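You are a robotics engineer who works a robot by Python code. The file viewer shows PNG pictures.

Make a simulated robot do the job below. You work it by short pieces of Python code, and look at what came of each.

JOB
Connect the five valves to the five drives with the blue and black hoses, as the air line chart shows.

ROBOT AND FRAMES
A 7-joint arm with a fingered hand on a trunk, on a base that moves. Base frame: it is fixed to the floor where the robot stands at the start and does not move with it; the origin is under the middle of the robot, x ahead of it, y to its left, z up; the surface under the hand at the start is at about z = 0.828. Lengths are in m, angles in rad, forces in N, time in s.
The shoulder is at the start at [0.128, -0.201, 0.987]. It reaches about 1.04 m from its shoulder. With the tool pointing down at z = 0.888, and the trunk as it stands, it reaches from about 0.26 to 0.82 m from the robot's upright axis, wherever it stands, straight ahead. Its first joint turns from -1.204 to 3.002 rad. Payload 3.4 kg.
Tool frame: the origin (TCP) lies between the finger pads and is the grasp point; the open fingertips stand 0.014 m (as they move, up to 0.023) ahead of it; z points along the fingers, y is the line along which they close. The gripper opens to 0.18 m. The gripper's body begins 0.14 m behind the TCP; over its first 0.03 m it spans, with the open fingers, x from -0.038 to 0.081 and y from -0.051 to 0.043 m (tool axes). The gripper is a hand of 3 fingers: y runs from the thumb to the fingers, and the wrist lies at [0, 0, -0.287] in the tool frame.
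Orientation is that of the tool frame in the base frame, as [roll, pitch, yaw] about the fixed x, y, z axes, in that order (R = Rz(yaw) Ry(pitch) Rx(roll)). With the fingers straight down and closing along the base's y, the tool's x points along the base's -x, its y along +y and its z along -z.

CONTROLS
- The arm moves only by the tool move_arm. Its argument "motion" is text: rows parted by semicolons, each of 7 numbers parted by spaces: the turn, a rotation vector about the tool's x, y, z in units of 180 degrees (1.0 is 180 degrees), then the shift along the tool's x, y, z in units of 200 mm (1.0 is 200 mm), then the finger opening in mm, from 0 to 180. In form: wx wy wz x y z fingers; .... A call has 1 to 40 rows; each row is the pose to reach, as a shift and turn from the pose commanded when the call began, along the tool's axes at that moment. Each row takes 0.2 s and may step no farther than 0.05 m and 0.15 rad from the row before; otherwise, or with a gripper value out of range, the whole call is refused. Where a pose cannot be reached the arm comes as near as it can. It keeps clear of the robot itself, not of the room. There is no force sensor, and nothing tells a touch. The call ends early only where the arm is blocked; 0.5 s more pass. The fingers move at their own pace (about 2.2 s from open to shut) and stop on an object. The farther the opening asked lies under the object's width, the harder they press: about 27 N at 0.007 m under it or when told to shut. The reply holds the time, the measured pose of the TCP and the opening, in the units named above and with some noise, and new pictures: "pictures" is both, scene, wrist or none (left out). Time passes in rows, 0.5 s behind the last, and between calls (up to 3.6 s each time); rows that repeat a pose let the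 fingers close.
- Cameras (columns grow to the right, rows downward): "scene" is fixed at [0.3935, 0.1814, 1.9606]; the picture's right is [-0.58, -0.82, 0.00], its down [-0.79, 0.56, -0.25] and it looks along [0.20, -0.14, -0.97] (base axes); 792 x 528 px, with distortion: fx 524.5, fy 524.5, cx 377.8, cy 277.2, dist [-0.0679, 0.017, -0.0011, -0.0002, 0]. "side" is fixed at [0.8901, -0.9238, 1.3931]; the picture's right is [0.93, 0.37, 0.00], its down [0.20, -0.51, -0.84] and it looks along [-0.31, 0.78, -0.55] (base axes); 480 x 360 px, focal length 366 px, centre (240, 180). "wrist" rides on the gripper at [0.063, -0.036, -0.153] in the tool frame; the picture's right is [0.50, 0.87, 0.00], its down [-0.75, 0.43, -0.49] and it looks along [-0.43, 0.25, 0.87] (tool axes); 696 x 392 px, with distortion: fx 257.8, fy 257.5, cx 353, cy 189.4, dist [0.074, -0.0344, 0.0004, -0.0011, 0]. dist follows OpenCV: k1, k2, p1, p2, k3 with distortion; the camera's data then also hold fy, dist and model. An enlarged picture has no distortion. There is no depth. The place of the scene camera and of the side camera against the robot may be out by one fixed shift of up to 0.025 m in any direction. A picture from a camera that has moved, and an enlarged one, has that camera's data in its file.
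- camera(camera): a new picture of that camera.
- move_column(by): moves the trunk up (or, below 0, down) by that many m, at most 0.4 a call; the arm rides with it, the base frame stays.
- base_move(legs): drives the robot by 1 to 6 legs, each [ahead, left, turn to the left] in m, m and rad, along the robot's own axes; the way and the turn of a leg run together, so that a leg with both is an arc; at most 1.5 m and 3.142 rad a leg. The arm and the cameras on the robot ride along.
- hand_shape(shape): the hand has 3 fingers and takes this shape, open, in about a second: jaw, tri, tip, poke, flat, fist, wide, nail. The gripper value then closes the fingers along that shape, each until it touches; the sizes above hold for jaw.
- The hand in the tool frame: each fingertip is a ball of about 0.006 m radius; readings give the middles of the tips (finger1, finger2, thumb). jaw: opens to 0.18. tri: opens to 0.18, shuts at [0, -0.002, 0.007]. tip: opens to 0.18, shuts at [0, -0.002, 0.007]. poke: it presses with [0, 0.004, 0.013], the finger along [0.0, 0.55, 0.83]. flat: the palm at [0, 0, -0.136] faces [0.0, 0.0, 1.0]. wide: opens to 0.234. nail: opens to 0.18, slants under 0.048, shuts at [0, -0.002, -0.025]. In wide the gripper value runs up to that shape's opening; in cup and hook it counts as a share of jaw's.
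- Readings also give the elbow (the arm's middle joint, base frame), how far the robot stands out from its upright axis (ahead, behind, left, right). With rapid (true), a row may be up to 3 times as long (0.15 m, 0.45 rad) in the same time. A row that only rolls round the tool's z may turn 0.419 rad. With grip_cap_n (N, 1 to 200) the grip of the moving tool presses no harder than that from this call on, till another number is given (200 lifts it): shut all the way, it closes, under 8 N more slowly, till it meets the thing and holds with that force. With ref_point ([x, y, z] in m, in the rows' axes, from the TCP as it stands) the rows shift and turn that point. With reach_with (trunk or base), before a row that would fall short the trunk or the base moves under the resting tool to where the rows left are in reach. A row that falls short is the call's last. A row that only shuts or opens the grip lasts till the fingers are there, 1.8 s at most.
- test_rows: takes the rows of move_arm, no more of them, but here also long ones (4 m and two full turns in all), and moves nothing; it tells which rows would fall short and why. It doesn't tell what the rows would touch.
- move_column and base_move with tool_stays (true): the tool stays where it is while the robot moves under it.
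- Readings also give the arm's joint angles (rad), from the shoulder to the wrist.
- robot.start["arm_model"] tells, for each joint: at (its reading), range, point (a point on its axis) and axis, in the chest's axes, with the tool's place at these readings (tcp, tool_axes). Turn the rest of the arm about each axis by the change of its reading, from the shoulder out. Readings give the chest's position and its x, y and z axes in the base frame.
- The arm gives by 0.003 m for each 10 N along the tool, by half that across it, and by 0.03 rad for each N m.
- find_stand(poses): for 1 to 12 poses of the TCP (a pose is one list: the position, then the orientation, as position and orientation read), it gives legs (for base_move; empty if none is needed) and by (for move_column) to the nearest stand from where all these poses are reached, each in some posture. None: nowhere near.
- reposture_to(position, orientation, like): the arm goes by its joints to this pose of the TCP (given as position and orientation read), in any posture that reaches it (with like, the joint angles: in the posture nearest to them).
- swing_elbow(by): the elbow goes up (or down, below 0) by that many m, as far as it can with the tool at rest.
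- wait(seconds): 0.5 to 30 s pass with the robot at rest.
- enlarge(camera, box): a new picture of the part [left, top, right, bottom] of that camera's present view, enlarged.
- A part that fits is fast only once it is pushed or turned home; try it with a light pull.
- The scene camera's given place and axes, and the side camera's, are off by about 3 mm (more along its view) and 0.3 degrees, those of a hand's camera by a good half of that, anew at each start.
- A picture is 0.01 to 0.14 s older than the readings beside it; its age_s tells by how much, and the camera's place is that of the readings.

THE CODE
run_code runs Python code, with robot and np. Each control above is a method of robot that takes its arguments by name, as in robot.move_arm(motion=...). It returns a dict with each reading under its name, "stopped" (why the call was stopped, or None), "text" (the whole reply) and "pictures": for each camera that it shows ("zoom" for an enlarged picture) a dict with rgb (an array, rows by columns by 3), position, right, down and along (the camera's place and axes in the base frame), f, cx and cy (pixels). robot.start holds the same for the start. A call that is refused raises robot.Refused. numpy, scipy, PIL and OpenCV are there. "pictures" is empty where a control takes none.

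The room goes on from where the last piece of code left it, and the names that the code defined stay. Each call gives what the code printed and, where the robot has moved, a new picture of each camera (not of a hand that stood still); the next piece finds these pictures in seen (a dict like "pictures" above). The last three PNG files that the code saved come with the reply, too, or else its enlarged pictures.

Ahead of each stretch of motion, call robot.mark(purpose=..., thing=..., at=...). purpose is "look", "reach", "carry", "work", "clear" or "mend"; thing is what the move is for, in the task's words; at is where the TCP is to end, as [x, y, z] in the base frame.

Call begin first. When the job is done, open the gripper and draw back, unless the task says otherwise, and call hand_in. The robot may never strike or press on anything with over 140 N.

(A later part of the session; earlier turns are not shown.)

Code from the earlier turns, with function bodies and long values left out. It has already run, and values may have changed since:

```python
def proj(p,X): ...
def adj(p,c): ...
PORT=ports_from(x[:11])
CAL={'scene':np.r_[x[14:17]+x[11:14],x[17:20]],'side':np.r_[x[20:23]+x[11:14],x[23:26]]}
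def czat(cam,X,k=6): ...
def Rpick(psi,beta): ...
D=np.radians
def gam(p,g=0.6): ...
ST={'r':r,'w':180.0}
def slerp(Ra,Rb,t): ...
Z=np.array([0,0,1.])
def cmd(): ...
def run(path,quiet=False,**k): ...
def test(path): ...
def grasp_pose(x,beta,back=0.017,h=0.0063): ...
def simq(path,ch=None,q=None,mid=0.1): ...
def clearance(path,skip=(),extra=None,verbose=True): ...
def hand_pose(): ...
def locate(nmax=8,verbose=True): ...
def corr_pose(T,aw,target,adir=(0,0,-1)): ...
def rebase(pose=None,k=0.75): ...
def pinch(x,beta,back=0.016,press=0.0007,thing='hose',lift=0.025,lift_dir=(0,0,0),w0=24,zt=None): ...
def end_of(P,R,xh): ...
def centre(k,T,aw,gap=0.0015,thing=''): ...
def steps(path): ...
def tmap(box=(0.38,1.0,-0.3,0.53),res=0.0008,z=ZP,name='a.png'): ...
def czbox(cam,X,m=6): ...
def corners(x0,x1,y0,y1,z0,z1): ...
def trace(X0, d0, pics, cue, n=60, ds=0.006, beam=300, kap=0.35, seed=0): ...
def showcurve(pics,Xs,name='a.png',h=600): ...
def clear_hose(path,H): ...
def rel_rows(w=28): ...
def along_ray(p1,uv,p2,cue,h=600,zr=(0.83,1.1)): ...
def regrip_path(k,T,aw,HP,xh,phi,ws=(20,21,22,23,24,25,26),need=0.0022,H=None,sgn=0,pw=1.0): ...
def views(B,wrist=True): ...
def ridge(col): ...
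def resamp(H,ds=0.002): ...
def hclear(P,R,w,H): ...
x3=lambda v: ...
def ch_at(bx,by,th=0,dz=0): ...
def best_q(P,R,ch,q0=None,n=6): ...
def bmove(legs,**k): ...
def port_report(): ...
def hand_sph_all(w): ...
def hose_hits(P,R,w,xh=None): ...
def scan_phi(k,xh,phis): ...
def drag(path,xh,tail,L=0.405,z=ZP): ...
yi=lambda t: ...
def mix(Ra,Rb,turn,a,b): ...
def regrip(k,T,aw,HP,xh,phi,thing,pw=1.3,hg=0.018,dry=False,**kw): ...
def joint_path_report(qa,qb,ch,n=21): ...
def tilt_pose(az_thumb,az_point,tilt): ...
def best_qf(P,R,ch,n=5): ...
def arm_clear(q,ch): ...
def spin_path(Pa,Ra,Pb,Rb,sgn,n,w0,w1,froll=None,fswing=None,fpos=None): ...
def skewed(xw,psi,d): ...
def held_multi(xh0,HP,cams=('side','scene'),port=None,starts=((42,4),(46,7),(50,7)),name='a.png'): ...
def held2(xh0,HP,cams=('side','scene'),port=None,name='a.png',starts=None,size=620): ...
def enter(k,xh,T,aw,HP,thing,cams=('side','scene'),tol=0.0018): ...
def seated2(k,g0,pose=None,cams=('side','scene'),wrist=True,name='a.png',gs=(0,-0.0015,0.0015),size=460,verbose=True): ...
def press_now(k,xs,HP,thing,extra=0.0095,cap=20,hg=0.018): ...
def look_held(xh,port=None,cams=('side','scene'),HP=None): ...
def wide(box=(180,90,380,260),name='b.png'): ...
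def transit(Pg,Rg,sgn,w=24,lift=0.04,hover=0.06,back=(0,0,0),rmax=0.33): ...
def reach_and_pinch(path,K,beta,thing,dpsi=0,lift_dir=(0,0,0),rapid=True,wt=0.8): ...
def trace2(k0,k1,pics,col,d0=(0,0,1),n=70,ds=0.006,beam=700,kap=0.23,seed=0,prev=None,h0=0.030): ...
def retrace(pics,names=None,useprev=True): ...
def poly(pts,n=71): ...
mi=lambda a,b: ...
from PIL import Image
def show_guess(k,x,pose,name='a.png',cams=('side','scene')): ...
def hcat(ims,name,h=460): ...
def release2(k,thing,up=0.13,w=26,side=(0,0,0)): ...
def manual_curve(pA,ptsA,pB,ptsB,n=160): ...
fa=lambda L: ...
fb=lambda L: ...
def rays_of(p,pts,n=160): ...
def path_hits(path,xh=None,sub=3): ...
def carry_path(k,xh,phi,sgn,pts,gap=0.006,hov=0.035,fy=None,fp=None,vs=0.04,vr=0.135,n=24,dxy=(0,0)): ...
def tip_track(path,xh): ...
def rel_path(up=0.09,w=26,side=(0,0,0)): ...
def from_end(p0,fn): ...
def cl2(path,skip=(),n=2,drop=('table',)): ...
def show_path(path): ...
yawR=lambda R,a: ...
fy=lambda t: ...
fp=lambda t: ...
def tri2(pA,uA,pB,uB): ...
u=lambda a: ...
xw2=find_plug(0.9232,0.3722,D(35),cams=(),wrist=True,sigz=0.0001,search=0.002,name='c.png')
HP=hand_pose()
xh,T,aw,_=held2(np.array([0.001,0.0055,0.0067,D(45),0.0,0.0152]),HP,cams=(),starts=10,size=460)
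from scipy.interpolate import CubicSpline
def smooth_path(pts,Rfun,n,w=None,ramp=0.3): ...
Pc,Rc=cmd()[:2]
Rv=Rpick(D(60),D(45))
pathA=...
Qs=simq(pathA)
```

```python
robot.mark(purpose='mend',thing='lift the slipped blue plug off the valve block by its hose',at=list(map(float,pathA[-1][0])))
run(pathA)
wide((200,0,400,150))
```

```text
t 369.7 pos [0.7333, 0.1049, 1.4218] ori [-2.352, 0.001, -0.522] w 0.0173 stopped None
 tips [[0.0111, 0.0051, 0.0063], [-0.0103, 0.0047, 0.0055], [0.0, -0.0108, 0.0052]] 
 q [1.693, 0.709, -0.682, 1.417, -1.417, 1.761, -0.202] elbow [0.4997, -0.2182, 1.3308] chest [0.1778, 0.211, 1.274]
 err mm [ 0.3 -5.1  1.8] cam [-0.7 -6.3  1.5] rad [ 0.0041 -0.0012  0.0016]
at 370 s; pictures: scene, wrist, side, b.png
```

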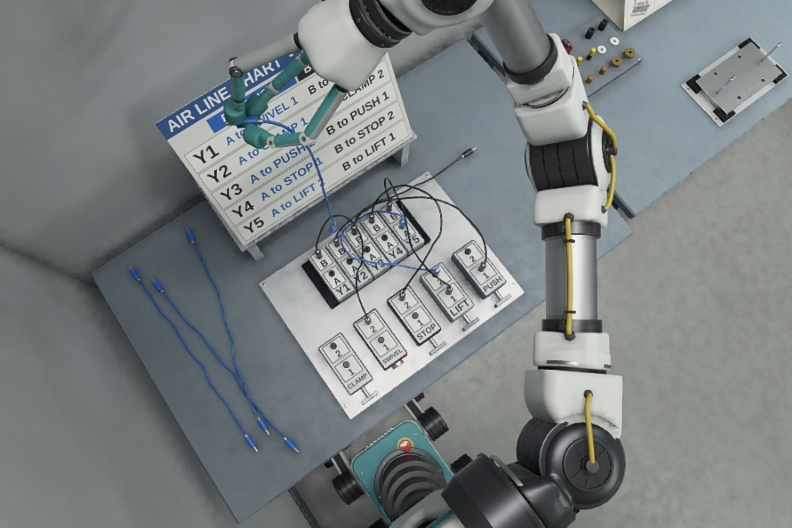

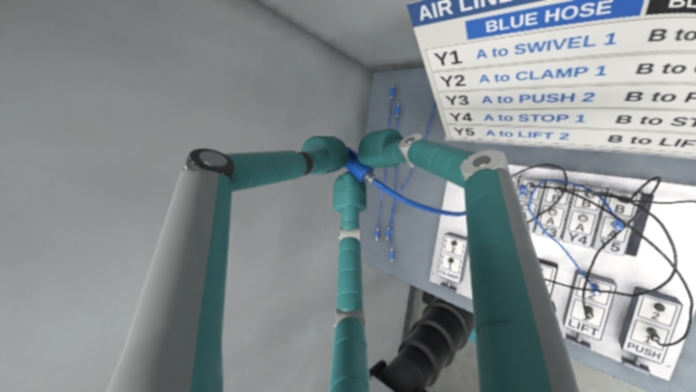

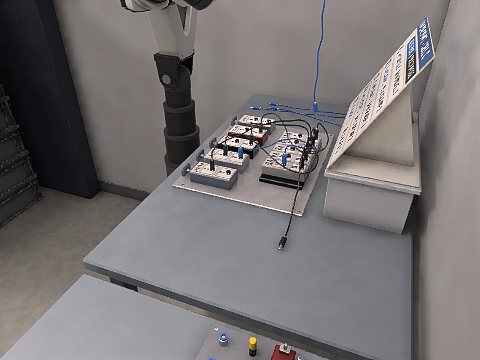

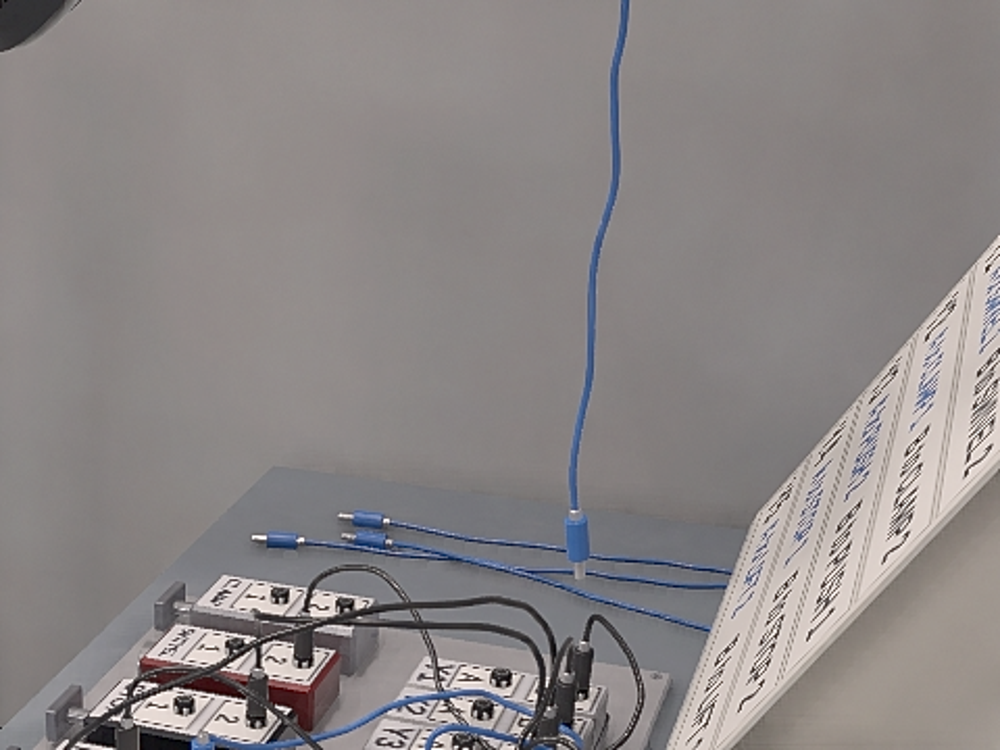

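```python
pics=views(corners(0.66,0.76,0.0,0.1,0.95,1.05),wrist=False)
for i,p in enumerate(pics): Image.fromarray(gam(p,0.7)).save('v%d.png'%i)
```

```text
at 371 s; pictures: v0.png, v1.png
```

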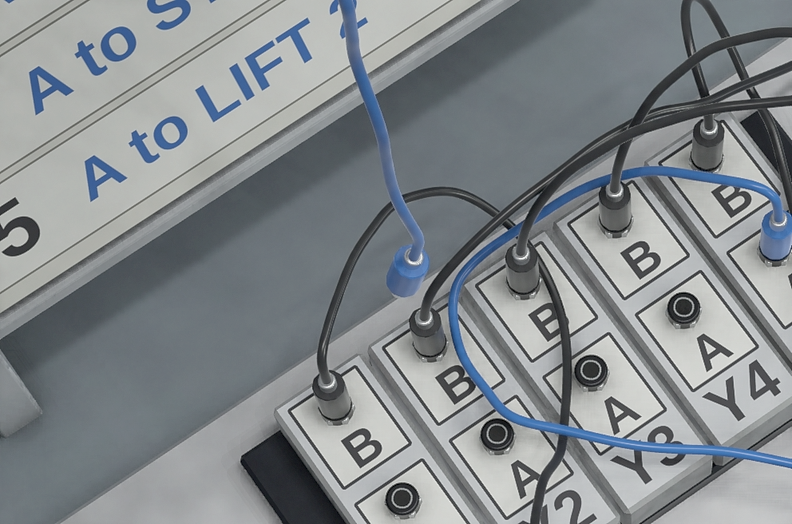

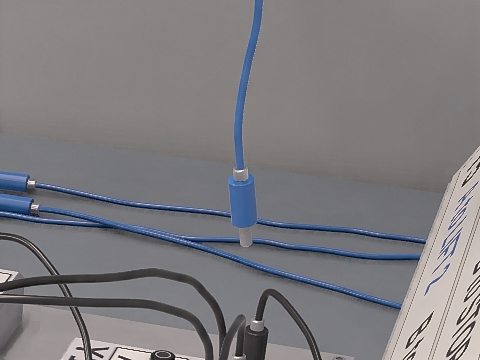

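```python
Xc,e=tri2(pics[0],[414,256],pics[1],[240,172]); print(Xc,e)
HPn=hand_pose(); off=Xc-HPn[0]; print('hang offset',off, 'tip z',Xc[2]-0.042)
for (x,y,ps) in [(0.83,0.365,55),(0.83,0.365,65),(0.83,0.365,75),(0.81,0.365,65),(0.81,0.365,78),(0.85,0.365,58),(0.79,0.36,70)]:
    P_,R_=grasp_pose([x,y,D(ps)],D(47)); print(x,y,ps,cl2([(P_,R_,24)],n=2))
```

```text
[0.711  0.0451 1.0041] 0.00012910016284615162
hang offset [-0.0218 -0.0595 -0.4178] tip z 0.9620646649172293
0.83 0.365 55 [('stand', 18), ('chart', 23)]
0.83 0.365 65 [('chart', 4), ('stand', 8)]
0.83 0.365 75 [('chart', -21), ('stand', -4)]
0.81 0.365 65 [('stand', 11), ('chart', 17)]
0.81 0.365 78 [('chart', -11), ('stand', -1)]
0.85 0.365 58 [('chart', 3), ('stand', 8)]
0.79 0.36 70 [('stand', 10), ('chart', 17)]
at 371 s; pictures: none, as the robot has not moved
```

```python
Pc,Rc=cmd()[:2]
def hang_path(tails,Rfun,offfun,n,ramp=0.33):
    t0=cmd()[0]+offfun(0)
    Q=np.array([t0]+[np.array(p,float) for p in tails]); w=ST['w']
    s=np.r_[0,np.cumsum(np.linalg.norm(np.diff(Q,axis=0),axis=1))]; f=CubicSpline(s/s[-1],Q,bc_type='natural')
    tt=(np.arange(n)+0.5)/n; v=np.minimum(1,np.minimum(tt,1-tt)/ramp); ss=np.cumsum(v)/v.sum()
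    return [(f(t)-offfun(t),Rfun(t),w) for t in ss]
azf=lambda t:D(60+60*t); bf=lambda t:D(45+18*t)
offf=lambda t:u(azf(t)+D(188))*(0.063-0.005*t)-Z*(0.46-0.012*t)
pathB=hang_path([(0.712,0.15,0.968),(0.745,0.285,0.945),(0.825,0.392,0.87)],lambda t:Rpick(azf(t),bf(t)),offf,18)
show_path(pathB); print(steps(pathB).max(0)); clearance(pathB); test(pathB)
```

```text
0 [0.733 0.113 1.42 ] az 60 tilt 45 9
1 [0.731 0.121 1.421] az 62 tilt 44 9
2 [0.729 0.136 1.422] az 64 tilt 44 9
3 [0.726 0.155 1.424] az 67 tilt 43 9
4 [0.723 0.181 1.425] az 70 tilt 42 9
5 [0.719 0.211 1.425] az 75 tilt 40 9
6 [0.718 0.244 1.423] az 80 tilt 39 9
7 [0.719 0.276 1.419] az 85 tilt 37 9
8 [0.722 0.306 1.411] az 90 tilt 36 9
9 [0.727 0.334 1.402] az 95 tilt 35 9
10 [0.736 0.36  1.389] az 100 tilt 33 9
11 [0.747 0.382 1.373] az 105 tilt 32 9
12 [0.759 0.4   1.358] az 110 tilt 30 9
13 [0.769 0.414 1.344] az 113 tilt 29 9
14 [0.778 0.425 1.333] az 116 tilt 28 9
15 [0.784 0.432 1.324] az 118 tilt 28 9
16 [0.788 0.436 1.32 ] az 120 tilt 27 9
17 [0.789 0.438 1.318] az 120 tilt 27 9
[0.0329 0.0906 0.0613]
clear mm: [('wall', np.float64(92.9), 17), ('wallL', np.float64(122.5), 17), ('chart', np.float64(262.5), 15), ('stand', np.float64(408.9), 17), ('table', np.float64(483.6), 17)]
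18 rows: would fall short: row 14, 15, 16, 17, 18 (row 14: joint 4 at its end (1 is at the shoulder); short by 0.012 m and 0.035 rad; the last pose is in reach with the trunk moved by 0.15 m; with reach_with the robot looks for a place from which the rows are in reach)
at 371 s; pictures: scene, wrist, side
```

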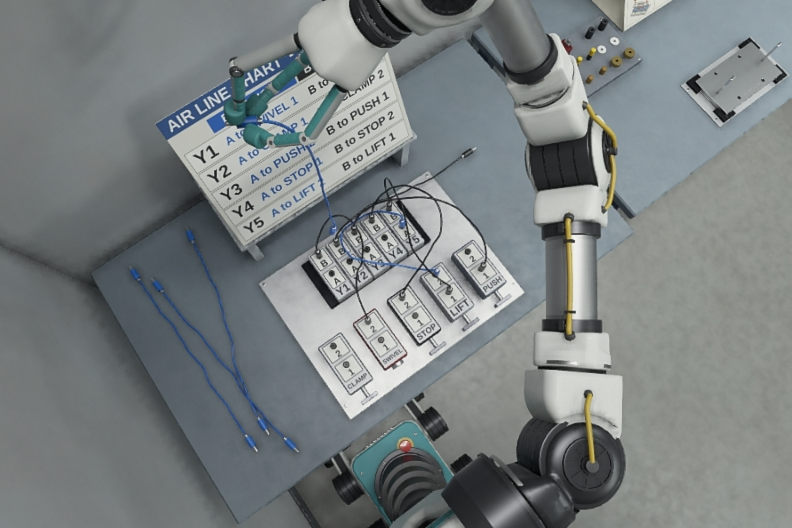

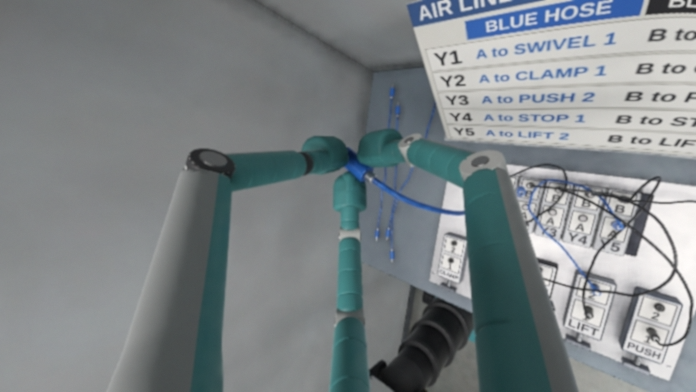

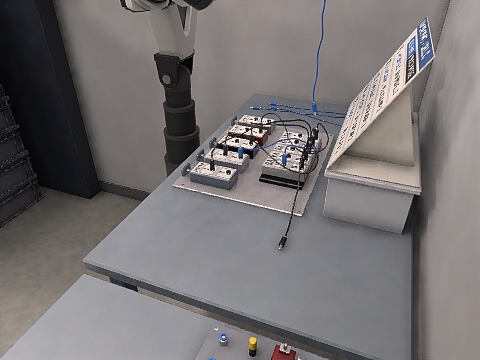

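```python
azf=lambda t:D(60+22*t); bf=lambda t:D(45+2*t)
offf=lambda t:u(azf(t)+D(188))*0.063-Z*0.46
pathB=hang_path([(0.712,0.15,0.968),(0.745,0.285,0.945),(0.825,0.392,0.868)],lambda t:Rpick(azf(t),bf(t)),offf,18)
print(pathB[-1][0],steps(pathB).max(0)); clearance(pathB); test(pathB)
k='Y1A'; thing='blue hose plug into Y1 A'
def planC():
    P0=cmd()[0]
    fy=lambda t:np.interp(t,[0,0.08,0.62,1],[0,0,1,1]); fp=lambda t:np.interp(t,[0,0.15,0.9,1],[0,0,1,1])
    return carry_path(k,xh,D(168),+1,[P0+np.array([-0.008,-0.012,-0.05]),(0.765,0.365,1.225),(0.675,0.235,1.15),(0.625,0.16,1.075),(0.645,0.115,1.01)],hov=0.055,fy=fy,fp=fp,n=32,vs=0.033,gap=0.005)
pathC,Pi,Ri=from_end(pathB,planC)
show_path(pathC); from_end(pathB,lambda:path_hits(pathC,xh)); clearance(pathC,skip=(k,)); test(pathB+pathC[:22])
print([round(float(np.linalg.norm(end_of(P,R,xh)[0]-[0.79,0.353,0.8265])),3) for P,R,w in pathC])
```

```text
[0.825 0.455 1.328] [0.0336 0.032  0.0225]
clear mm: [('wallL', np.float64(111.8), 17), ('wall', np.float64(121.4), 17), ('chart', np.float64(235.2), 17), ('stand', np.float64(422.6), 17), ('table', np.float64(493.4), 17)]
18 rows: every row is in reach

turn 88 steps [[0.0161 0.0024 0.0017]
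 [0.0284 0.0343 0.0234]
 [0.0266 0.103  0.0697]
 [0.0237 0.1214 0.0846]
 [0.0247 0.1334 0.1001]
 [0.0245 0.1348 0.0994]
 [0.0223 0.1281 0.0904]
 [0.0228 0.1349 0.0911]
 [0.0228 0.1349 0.0873]
 [0.0228 0.1349 0.0841]
 [0.0217 0.1281 0.0775]
 [0.0227 0.1349 0.0799]
 [0.0225 0.1349 0.0791]
 [0.0212 0.1281 0.0753]
 [0.0231 0.1334 0.0822]
 [0.0271 0.1185 0.0936]
 [0.0316 0.1103 0.109 ]
 [0.0308 0.1124 0.1124]
 [0.0322 0.1219 0.1219]
 [0.0327 0.1144 0.1144]
 [0.0313 0.0765 0.0765]
 [0.0327 0.0221 0.0221]
 [0.0312 0.0011 0.0011]
 [0.0277 0.     0.    ]
 [0.0158 0.     0.    ]]
0 [0.823 0.452 1.312] az 82 tilt 43 9.0
1 [0.818 0.444 1.286] az 84 tilt 43 9.0
2 [0.809 0.43  1.265] az 90 tilt 42 9.0
3 [0.798 0.414 1.252] az 97 tilt 40 9.0
4 [0.785 0.395 1.241] az 103 tilt 36 9.0
5 [0.773 0.377 1.231] az 109 tilt 31 9.0
6 [0.761 0.36  1.222] az 115 tilt 27 9.0
7 [0.75  0.343 1.212] az 121 tilt 22 9.0
8 [0.738 0.326 1.203] az 127 tilt 18 9.0
9 [0.726 0.309 1.194] az 134 tilt 13 9.0
10 [0.715 0.292 1.185] az 140 tilt 9 9.0
11 [0.703 0.275 1.176] az 146 tilt 4 9.0
12 [0.691 0.259 1.166] az 152 tilt 1 9.0
13 [0.681 0.243 1.156] az 158 tilt 5 9.0
14 [0.669 0.227 1.144] az 164 tilt 10 9.0
15 [0.655 0.21  1.128] az 168 tilt 15 9.0
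16 [0.64  0.19  1.109] az 169 tilt 21 9.0
17 [0.629 0.171 1.087] az 170 tilt 28 9.0
18 [0.628 0.151 1.062] az 170 tilt 35 9.0
19 [0.635 0.132 1.036] az 170 tilt 41 9.0
20 [0.645 0.116 1.011] az 170 tilt 46 9.0
21 [0.656 0.1   0.985] az 170 tilt 47 9.0
22 [0.663 0.091 0.956] az 170 tilt 47 9.0
23 [0.665 0.09  0.928] az 170 tilt 47 9.0
24 [0.665 0.09  0.912] az 170 tilt 47 9
hose hits: []
clear mm: [('valves', np.float64(24.1), 24), ('SWIVEL2', np.float64(26.0), 24), ('Y1B', np.float64(34.3), 24), ('Y2A', np.float64(38.0), 24), ('Y2B', np.float64(48.4), 24)]
40 rows: every row is in reach

[0.486, 0.458, 0.435, 0.421, 0.409, 0.4, 0.392, 0.385, 0.379, 0.375, 0.372, 0.369, 0.367, 0.365, 0.364, 0.362, 0.361, 0.359, 0.354, 0.346, 0.338, 0.331, 0.321, 0.311, 0.305]
at 371 s; pictures: scene, wrist, side
```

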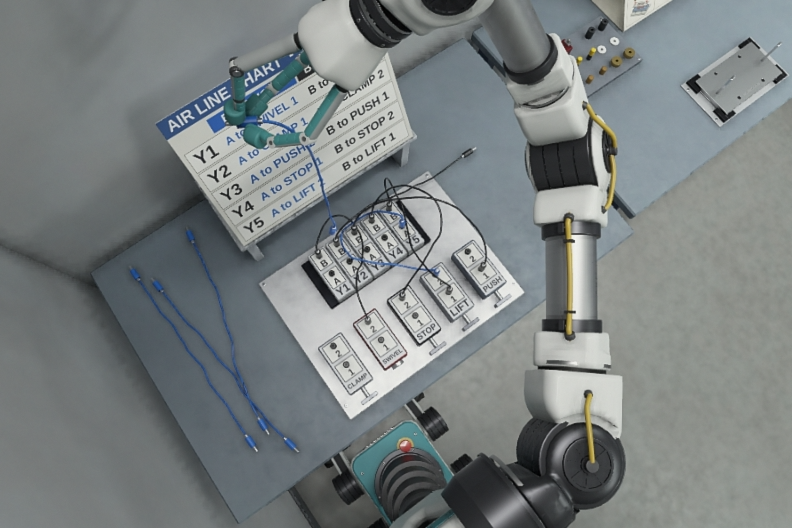

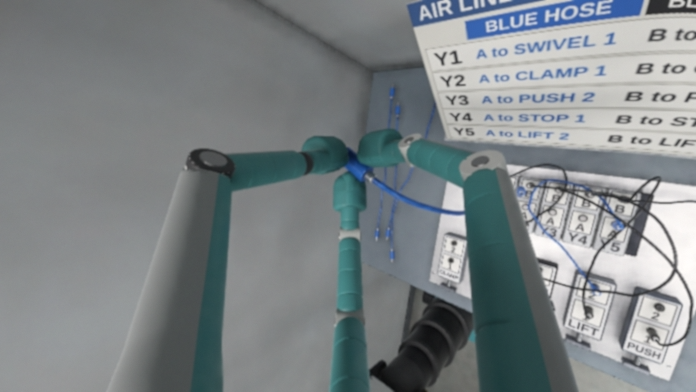

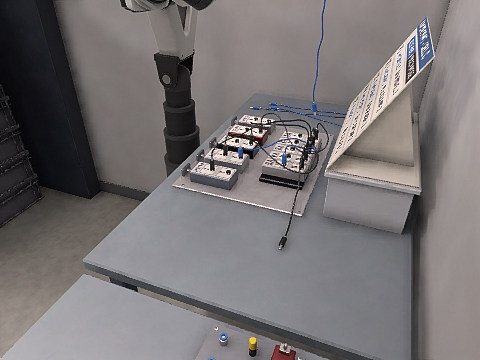

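```python
robot.mark(purpose='mend',thing='bring the hanging blue hose over the free strip of the table',at=list(map(float,pathB[-1][0])))
run(pathB)
pics=views(corners(0.78,0.87,0.35,0.44,0.84,0.95),wrist=False)
Image.fromarray(gam(pics[0],0.7)).save('v0.png')
Xp=np.array([[0.825,0.392,0.868+0.042]]); print(proj(pics[0],Xp), len(pics))
```

```text
t 375.3 pos [0.8235, 0.4498, 1.3284] ori [-2.388, 0.002, -0.137] w 0.0168 stopped None
 tips [[0.0108, 0.0041, 0.0055], [-0.0109, 0.0043, 0.0058], [0.0, -0.0108, 0.0052]] 
 q [1.738, -0.021, -0.899, 0.703, -1.524, 1.517, -0.649] elbow [0.5753, 0.0519, 1.3442] chest [0.1795, 0.2156, 1.2713]
 err mm [-1.5 -5.2  0.4] cam [-0.9 -5.  -0.1] rad [0.0033 0.0016 0.0026]
[[398.9833 253.0808]] 2
at 376 s; pictures: scene, wrist, side, v0.png
```

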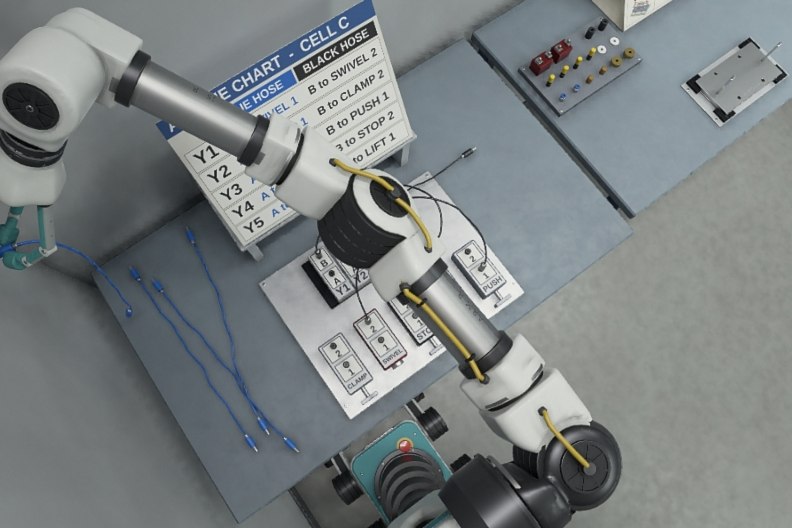

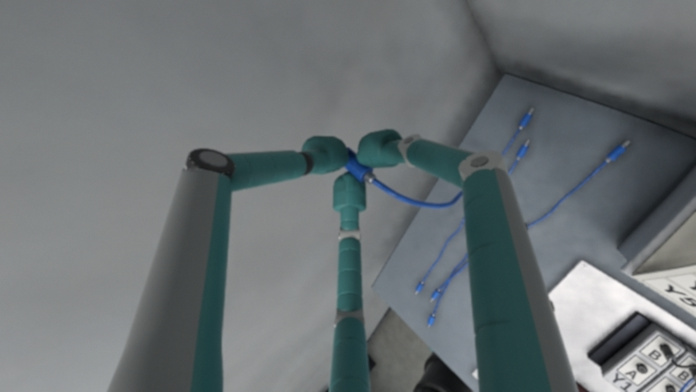

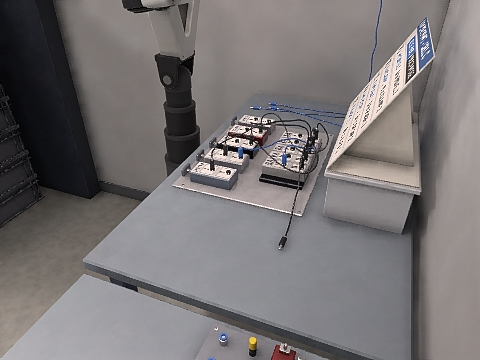

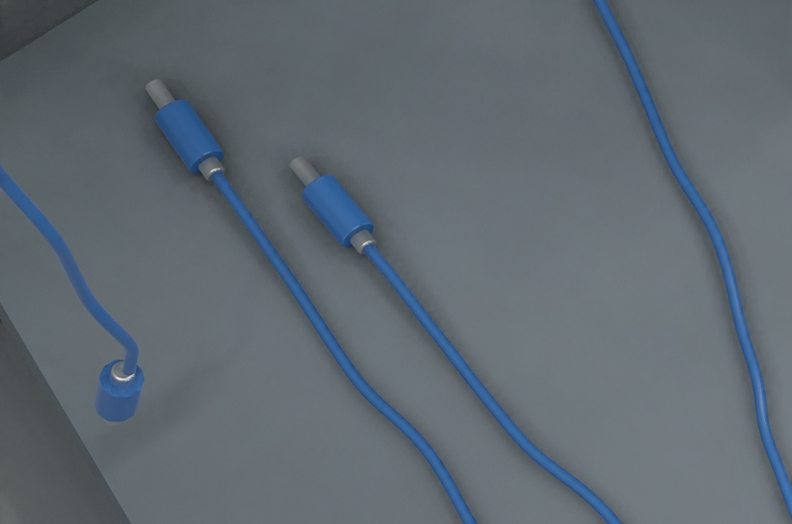

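```python
import cv2
def hang_xy(z=0.90):
    r=robot.camera(camera='scene'); p=adj(r['pictures']['scene'],CAL['scene'])
    return p,r['text'][:40]
ims=[]
for i in range(10):
    p,t=hang_xy(); ims.append(p['rgb'][230:350,90:250]); print(t.replace('\n',' '),end=' | ')
M=np.vstack([np.hstack(ims[:5]),np.hstack(ims[5:])])
Image.fromarray(M).resize((1600,480),Image.BICUBIC).save('a.png')
```

```text
taken | taken | taken | taken | taken | taken | taken | taken | taken | taken |
at 380 s; pictures: a.png
```

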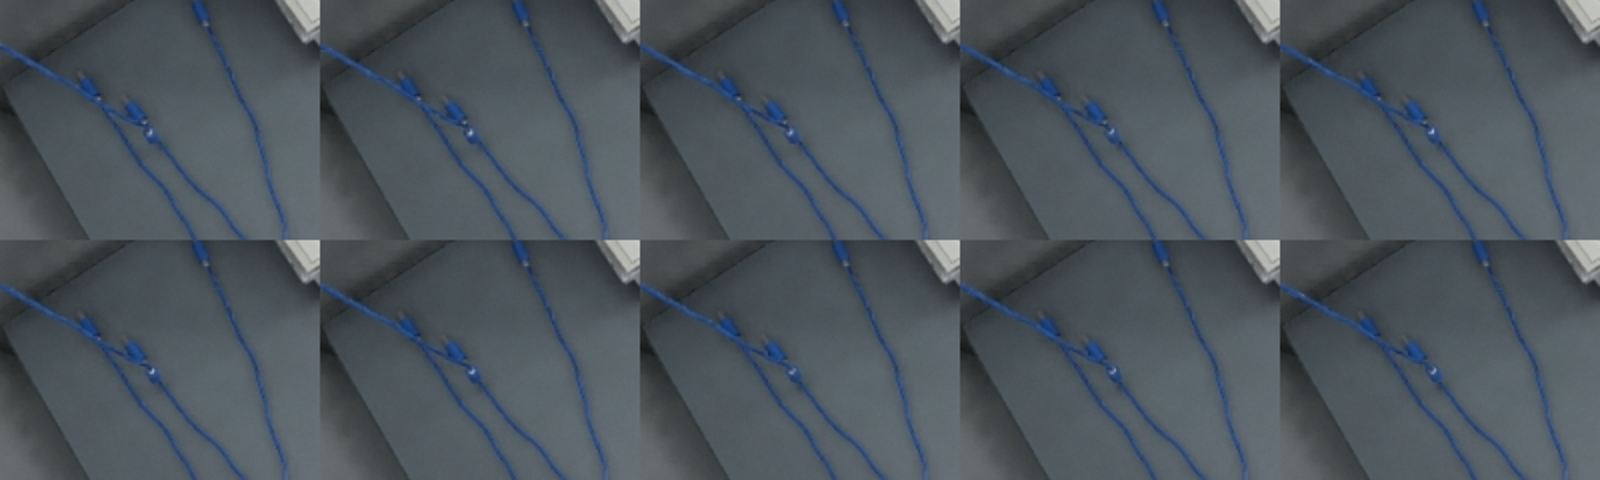

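```python
ims=[]
for i in range(4):
    p=czat('scene',np.array([0.825,0.40,0.90])); 
    uu=proj(p,np.array([[0.825,0.392,0.91]]))[0]
    im=np.ascontiguousarray(gam(p,0.7)); cv2.circle(im,(int(uu[0]),int(uu[1])),4,(255,0,0),-1); ims.append(im)
    if i<3: robot.wait(seconds=0.5)
M=np.vstack([np.hstack(ims[:2]),np.hstack(ims[2:])]); Image.fromarray(M).save('a.png'); pz=p
```

```text
at 382 s; pictures: scene, wrist, side, a.png
```

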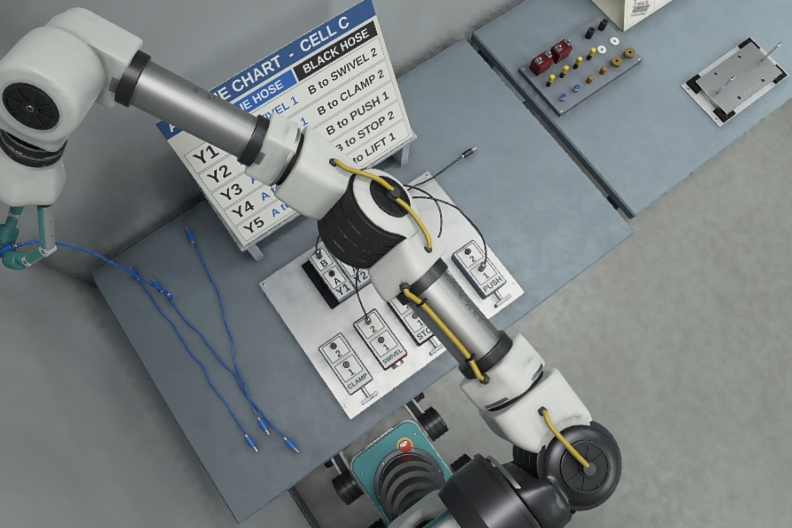

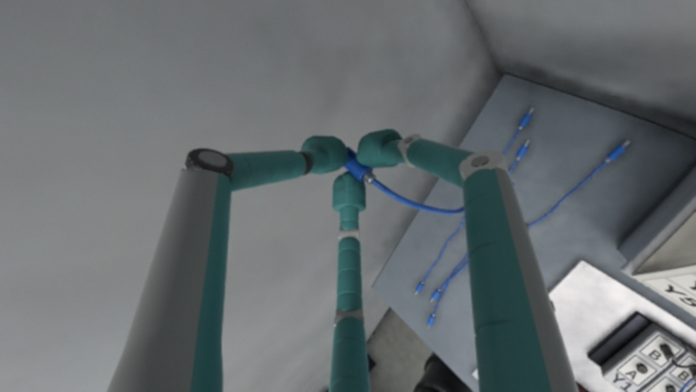

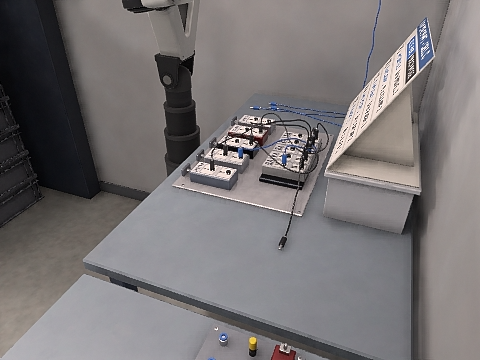

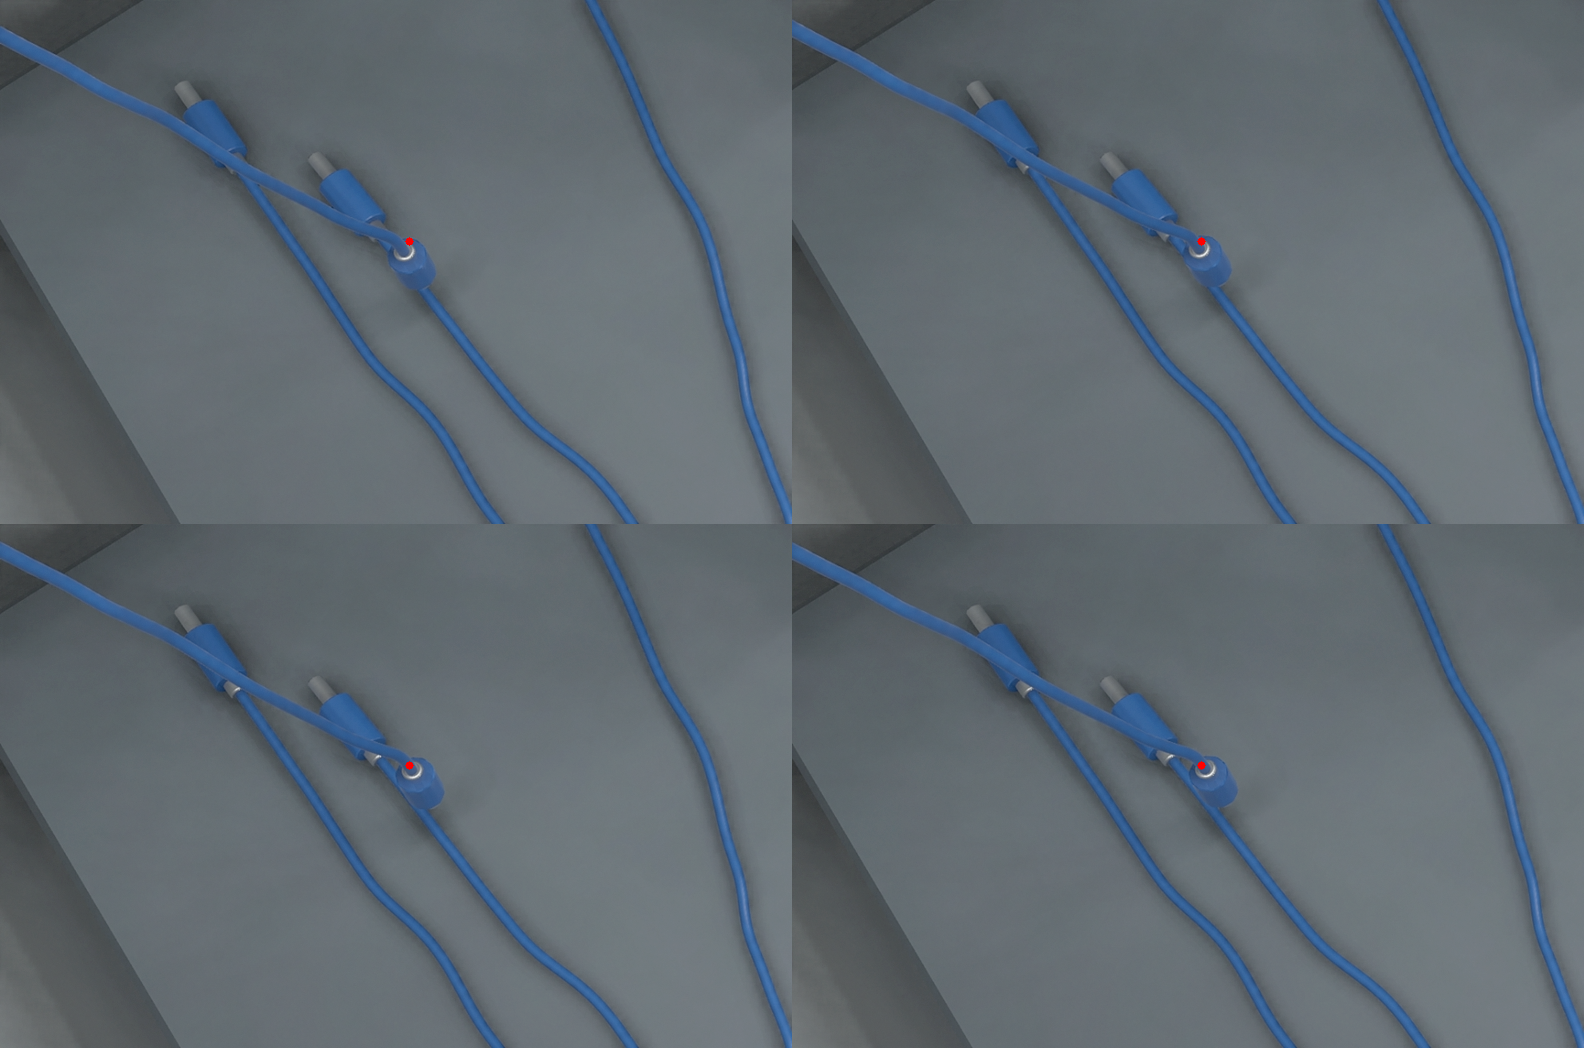

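```python
def planC():
    fy=lambda t:np.interp(t,[0,0.17,0.7,1],[0,0,1,1]); fp=lambda t:np.interp(t,[0,0.22,0.9,1],[0,0,1,1])
    return carry_path(k,xh,D(168),+1,[(0.823,0.453,1.283),(0.787,0.422,1.245),(0.72,0.36,1.21),(0.642,0.265,1.148),(0.61,0.185,1.07),(0.638,0.122,1.005)],hov=0.055,fy=fy,fp=fp,n=36,vs=0.03,gap=0.007)
pathC,Pi,Ri=planC()
show_path(pathC); path_hits(pathC,xh); clearance(pathC,skip=(k,)); test(pathC)
print([round(float(np.linalg.norm(end_of(P,R,xh)[0]-[0.79,0.357,0.8265])),3) for P,R,w in pathC])
```

```text
turn 88 steps [[0.0147 0.     0.    ]
 [0.0265 0.     0.    ]
 [0.0279 0.0014 0.0009]
 [0.0279 0.0249 0.0169]
 [0.0283 0.0942 0.0638]
 [0.0246 0.1265 0.092 ]
 [0.0227 0.1342 0.1029]
 [0.0213 0.1281 0.0952]
 [0.0224 0.1349 0.0961]
 [0.0226 0.1349 0.0923]
 [0.0228 0.1349 0.089 ]
 [0.0216 0.1281 0.082 ]
 [0.0223 0.1349 0.0844]
 [0.0219 0.1349 0.0834]
 [0.0217 0.1349 0.0833]
 [0.0211 0.1281 0.0799]
 [0.0229 0.1347 0.0859]
 [0.0239 0.129  0.0914]
 [0.0274 0.1139 0.1055]
 [0.028  0.1097 0.1096]
 [0.0298 0.1137 0.1137]
 [0.0299 0.1014 0.1014]
 [0.03   0.0529 0.0529]
 [0.0278 0.0083 0.0083]
 [0.0271 0.0003 0.0003]
 [0.0263 0.     0.    ]
 [0.0138 0.     0.    ]]
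0 [0.824 0.455 1.313] az 82 tilt 43 9.0
1 [0.821 0.451 1.287] az 82 tilt 43 9.0
2 [0.809 0.441 1.264] az 82 tilt 43 9.0
3 [0.792 0.426 1.249] az 84 tilt 43 9.0
4 [0.772 0.409 1.236] az 89 tilt 42 9.0
5 [0.755 0.394 1.228] az 95 tilt 39 9.0
6 [0.74  0.379 1.22 ] az 101 tilt 34 9.0
7 [0.725 0.365 1.213] az 107 tilt 29 9.0
8 [0.711 0.35  1.204] az 113 tilt 25 9.0
9 [0.697 0.335 1.195] az 119 tilt 20 9.0
10 [0.683 0.32  1.186] az 125 tilt 15 9.0
11 [0.67  0.305 1.176] az 131 tilt 10 9.0
12 [0.658 0.289 1.166] az 137 tilt 5 9.0
13 [0.648 0.274 1.155] az 143 tilt 1 9.0
14 [0.638 0.258 1.142] az 149 tilt 5 9.0
15 [0.63  0.244 1.129] az 155 tilt 9 9.0
16 [0.623 0.228 1.114] az 161 tilt 14 9.0
17 [0.616 0.212 1.098] az 167 tilt 19 9.0
18 [0.612 0.193 1.079] az 169 tilt 25 9.0
19 [0.613 0.174 1.059] az 170 tilt 31 9.0
20 [0.62  0.154 1.038] az 170 tilt 38 9.0
21 [0.631 0.134 1.018] az 170 tilt 44 9.0
22 [0.643 0.116 0.998] az 170 tilt 47 9.0
23 [0.656 0.1   0.979] az 170 tilt 47 9.0
24 [0.664 0.091 0.955] az 170 tilt 47 9.0
25 [0.665 0.09  0.928] az 170 tilt 47 9.0
26 [0.665 0.09  0.914] az 170 tilt 47 9
hose hits: []
clear mm: [('valves', np.float64(26.1), 26), ('SWIVEL2', np.float64(26.9), 26), ('Y1B', np.float64(34.3), 26), ('Y2A', np.float64(39.5), 26), ('Y2B', np.float64(48.5), 26)]
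27 rows: every row is in reach

[0.487, 0.461, 0.436, 0.418, 0.404, 0.396, 0.39, 0.386, 0.382, 0.378, 0.375, 0.372, 0.37, 0.367, 0.364, 0.361, 0.358, 0.354, 0.351, 0.347, 0.342, 0.338, 0.335, 0.331, 0.324, 0.314, 0.309]
at 382 s; pictures: scene, wrist, side
```

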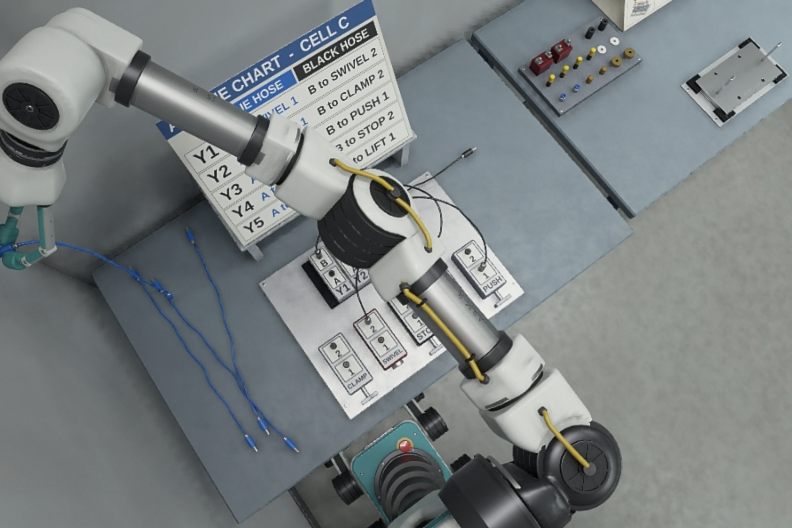

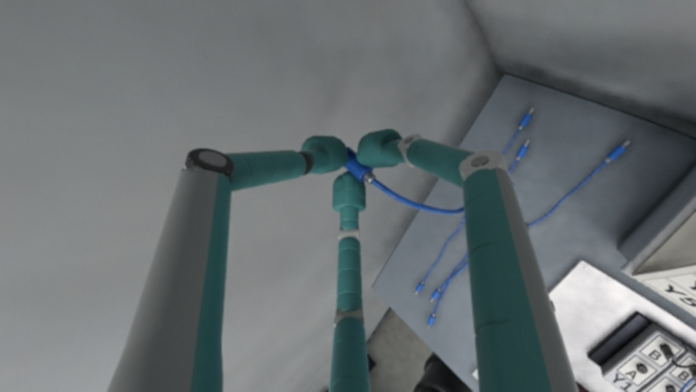

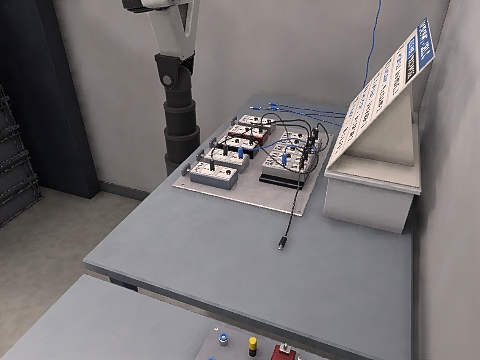

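```python
robot.mark(purpose='carry',thing=thing,at=list(map(float,Pi)))
run(pathC)
xh,T,aw,HP=look_held(xh,k); print(T-PORT[k],aw)
tmap((0.60,1.0,0.15,0.5),res=0.0005,name='c.png')
```

```text
t 388.1 pos [0.6653, 0.0871, 0.9139] ori [2.321, -0.03, 1.394] w 0.017 stopped None
 tips [[0.0107, 0.0036, 0.0062], [-0.0097, 0.0029, 0.0055], [0.0, -0.0108, 0.0052]] 
 q [1.592, 0.682, -1.957, 2.342, -2.628, 1.587, -1.141] elbow [0.5129, -0.2011, 1.2642] chest [0.1775, 0.2133, 1.2732]
 err mm [ 0.6 -2.5 -0.5] cam [ 0.9 -3.2 -0.3] rad [0.0012 0.0019 0.0013]
rings [('Y2A', [-0.8, 1.5]), ('Y4A', [-1.1, 1.5])] 
 corr [ 0.4 -0.9  0.3] [-0.0002 -0.0001  0.0012] res 0.4
in hand M [1.6 5.6 6.7] beta 51.6 side 0.5 back 16.8 shift [-0.5 -0.   1.6] ['side', 'scene'] [(31, 29), (64, 44), (22, 16)] 
 tip [0.6732 0.0872 0.8835] axis [-0.0717  0.0523 -0.9961]
88 [1.4 6.  7.2] beta 51.5 side 0.5 back 17.1 [-0.3 -0.2  1. ] [(31, 28), (64, 50), (23, 17)] [0.6735 0.087  0.8834] [-0.07   0.052 -0.996]
71 [1.4 6.  7.2] beta 51.3 side 0.4 back 17.1 [-0.3 -0.3  0.9] [(32, 27), (64, 38), (23, 17)] [0.6735 0.087  0.8833] [-0.067  0.05  -0.997]
63 [1.8 5.2 6.7] beta 49.3 side -0.2 back 16.3 [-0.6  1.4 -0.3] [(33, 28), (60, 29), (26, 19)] [0.6738 0.0868 0.8848] [-0.034  0.032 -0.999]
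[ 0.0004 -0.0023  0.0049] [-0.0703  0.0522 -0.9962]
at 388 s; pictures: scene, wrist, side, a.png, c.png
```

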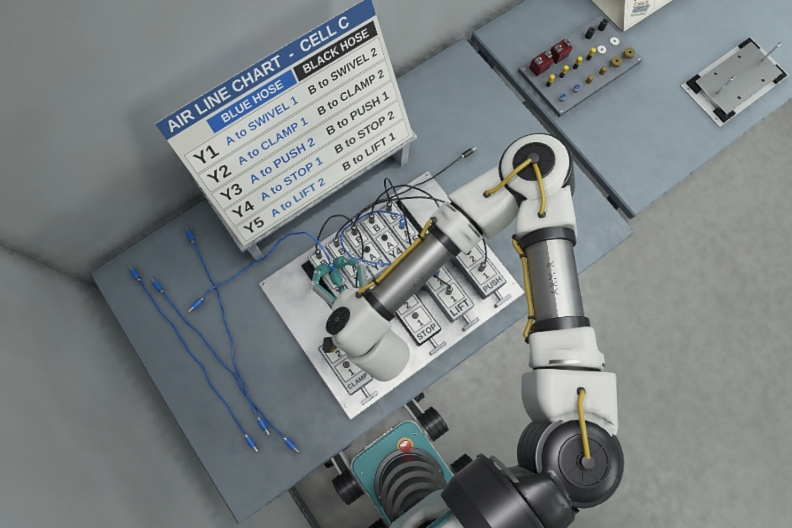

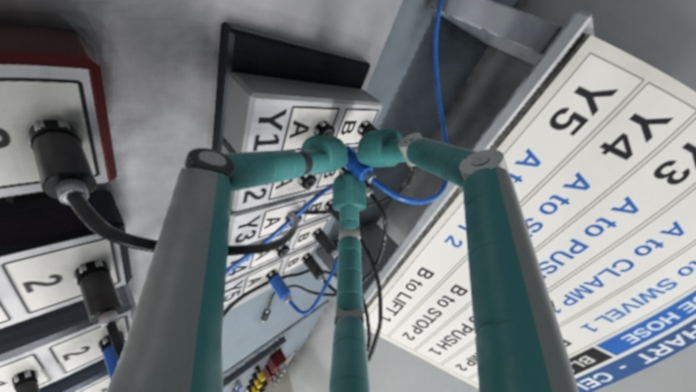

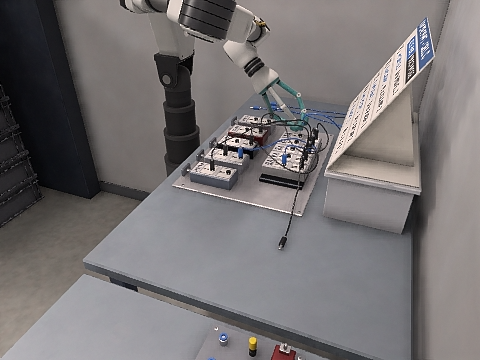

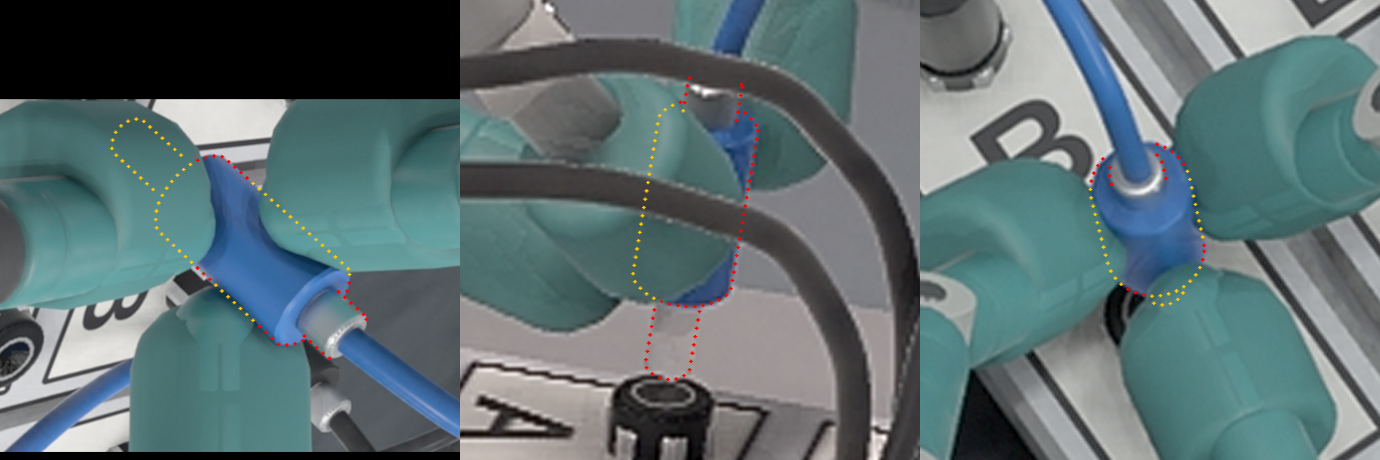

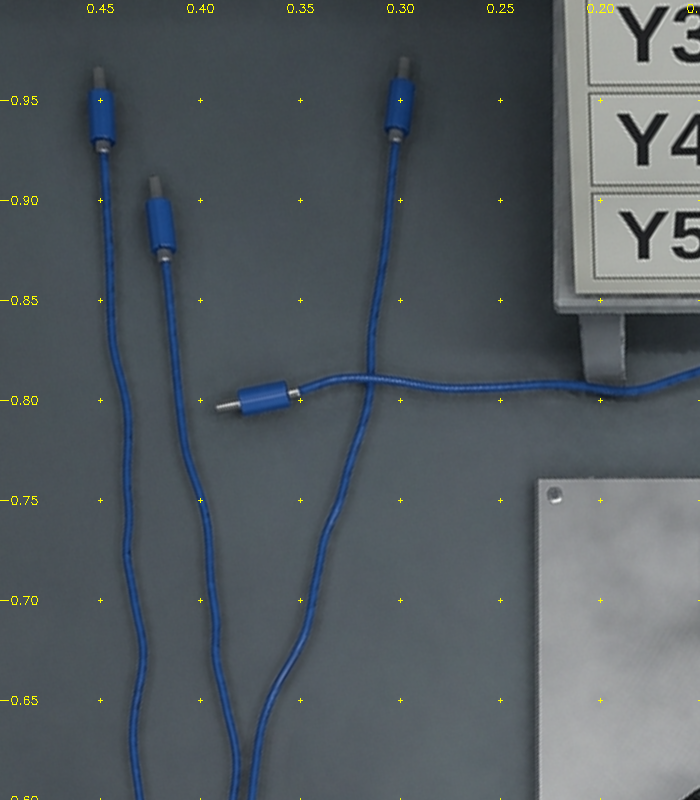

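```python
def mouth(k,xh,T,aw,HP,thing,cams=('side','scene'),tol=0.0009,nmax=2,force=True):
    for it in range(nmax):
        e=T-np.array(PORT[k])
        if not (force and it==0) and np.hypot(*e[:2])<tol and np.hypot(*aw[:2])<0.04: break
        centre(k,T,aw,gap=0.0014,thing=thing)
        HP=locate()
        xh,T,aw,_=held2(xh,HP,cams=cams,starts=8,size=460)
        print('at mouth',np.round(1000*(T-np.array(PORT[k])),2),np.round(aw,3))
    return xh,T,aw,HP
Pq,Rq=corr_pose(T,aw,np.array(PORT[k])-Z*0.008)[:2]
print(cl2([(Pq,Rq,9)],skip=(k,),n=4),hose_hits(Pq,Rq,9,xh))
xh,T,aw,HP=mouth(k,xh,T,aw,HP,thing)
```

```text
[('valves', 12), ('SWIVEL2', 20), ('SWIVEL', 30), ('Y2A', 34)] {}
t 388.9 pos [0.6621, 0.0915, 0.9081] ori [2.244, 0.006, 1.396] w 0.017 stopped None
 tips [[0.0107, 0.0036, 0.0062], [-0.0097, 0.0029, 0.0055], [0.0, -0.0108, 0.0052]] 
 q [1.552, 0.611, -1.988, 2.351, -2.726, 1.702, -1.1] elbow [0.5295, -0.1762, 1.2454] chest [0.1776, 0.2138, 1.2732]
 err mm [-0.  -2.  -1.9] cam [ 0.9 -3.1 -0.1] rad [0.0045 0.0029 0.0024]
rings [('Y2A', [-2.1, 2.6]), ('Y4A', [-2.4, 4.0])] 
 corr [ 0.2 -0.7  1.3] [-0.0007 -0.0001  0.0006] res 0.2
88 [1.2 6.  7.2] beta 51.5 side 0.6 back 17.0 [-0.1 -0.3  0.6] [(32, 26), (66, 49), (22, 20)] [0.6724 0.0902 0.8798] [ 0.001  0.004 -1.   ]
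86 [1.3 6.  7.1] beta 51.5 side 0.6 back 17.0 [-0.1 -0.2  0.6] [(31, 25), (66, 52), (22, 17)] [0.6724 0.0902 0.8798] [ 0.001  0.004 -1.   ]
84 [1.3 5.9 7.1] beta 51.5 side 0.8 back 17.0 [-0.1 -0.2  0.6] [(32, 26), (66, 50), (21, 16)] [0.6723 0.0903 0.8798] [-0.     0.007 -1.   ]
at mouth [-0.66  0.81  1.36] [ 0.001  0.004 -1.   ]
t 389.7 pos [0.6629, 0.0896, 0.9089] ori [2.244, 0.006, 1.396] w 0.017 stopped None
 tips [[0.0107, 0.0036, 0.0062], [-0.0097, 0.0029, 0.0055], [0.0, -0.0108, 0.0052]] 
 q [1.552, 0.609, -1.99, 2.349, -2.726, 1.7, -1.1] elbow [0.5289, -0.1759, 1.245] chest [0.1774, 0.2137, 1.2732]
 err mm [ 0.1 -3.2 -1.1] cam [ 0.7 -2.7 -0.3] rad [0.0089 0.0024 0.0024]
rings [('Y2A', [-1.5, 1.2]), ('Y4A', [-1.9, 2.4])] 
 corr [ 0.4 -0.   0.8] [-0.001  -0.0001  0.0005] res 0.3
82 [1.4 5.7 7. ] beta 51.3 side 0.8 back 16.8 [-0.1 -0.2  0.6] [(32, 28), (66, 49), (22, 14)] [0.673  0.0903 0.8796] [ 0.003  0.007 -1.   ]
81 [1.4 5.6 7. ] beta 51.4 side 0.7 back 16.7 [ 0.1 -0.2  0.7] [(32, 26), (66, 50), (21, 14)] [0.6729 0.0903 0.8796] [ 0.002  0.005 -1.   ]
81 [1.4 5.6 6.9] beta 51.3 side 0.6 back 16.7 [-0.  -0.2  0.7] [(32, 25), (66, 48), (22, 17)] [0.6729 0.0902 0.8796] [ 0.004  0.004 -1.   ]
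at mouth [-0.09  0.88  1.16] [ 0.003  0.007 -1.   ]
at 390 s; pictures: scene, wrist, side, a.png
```

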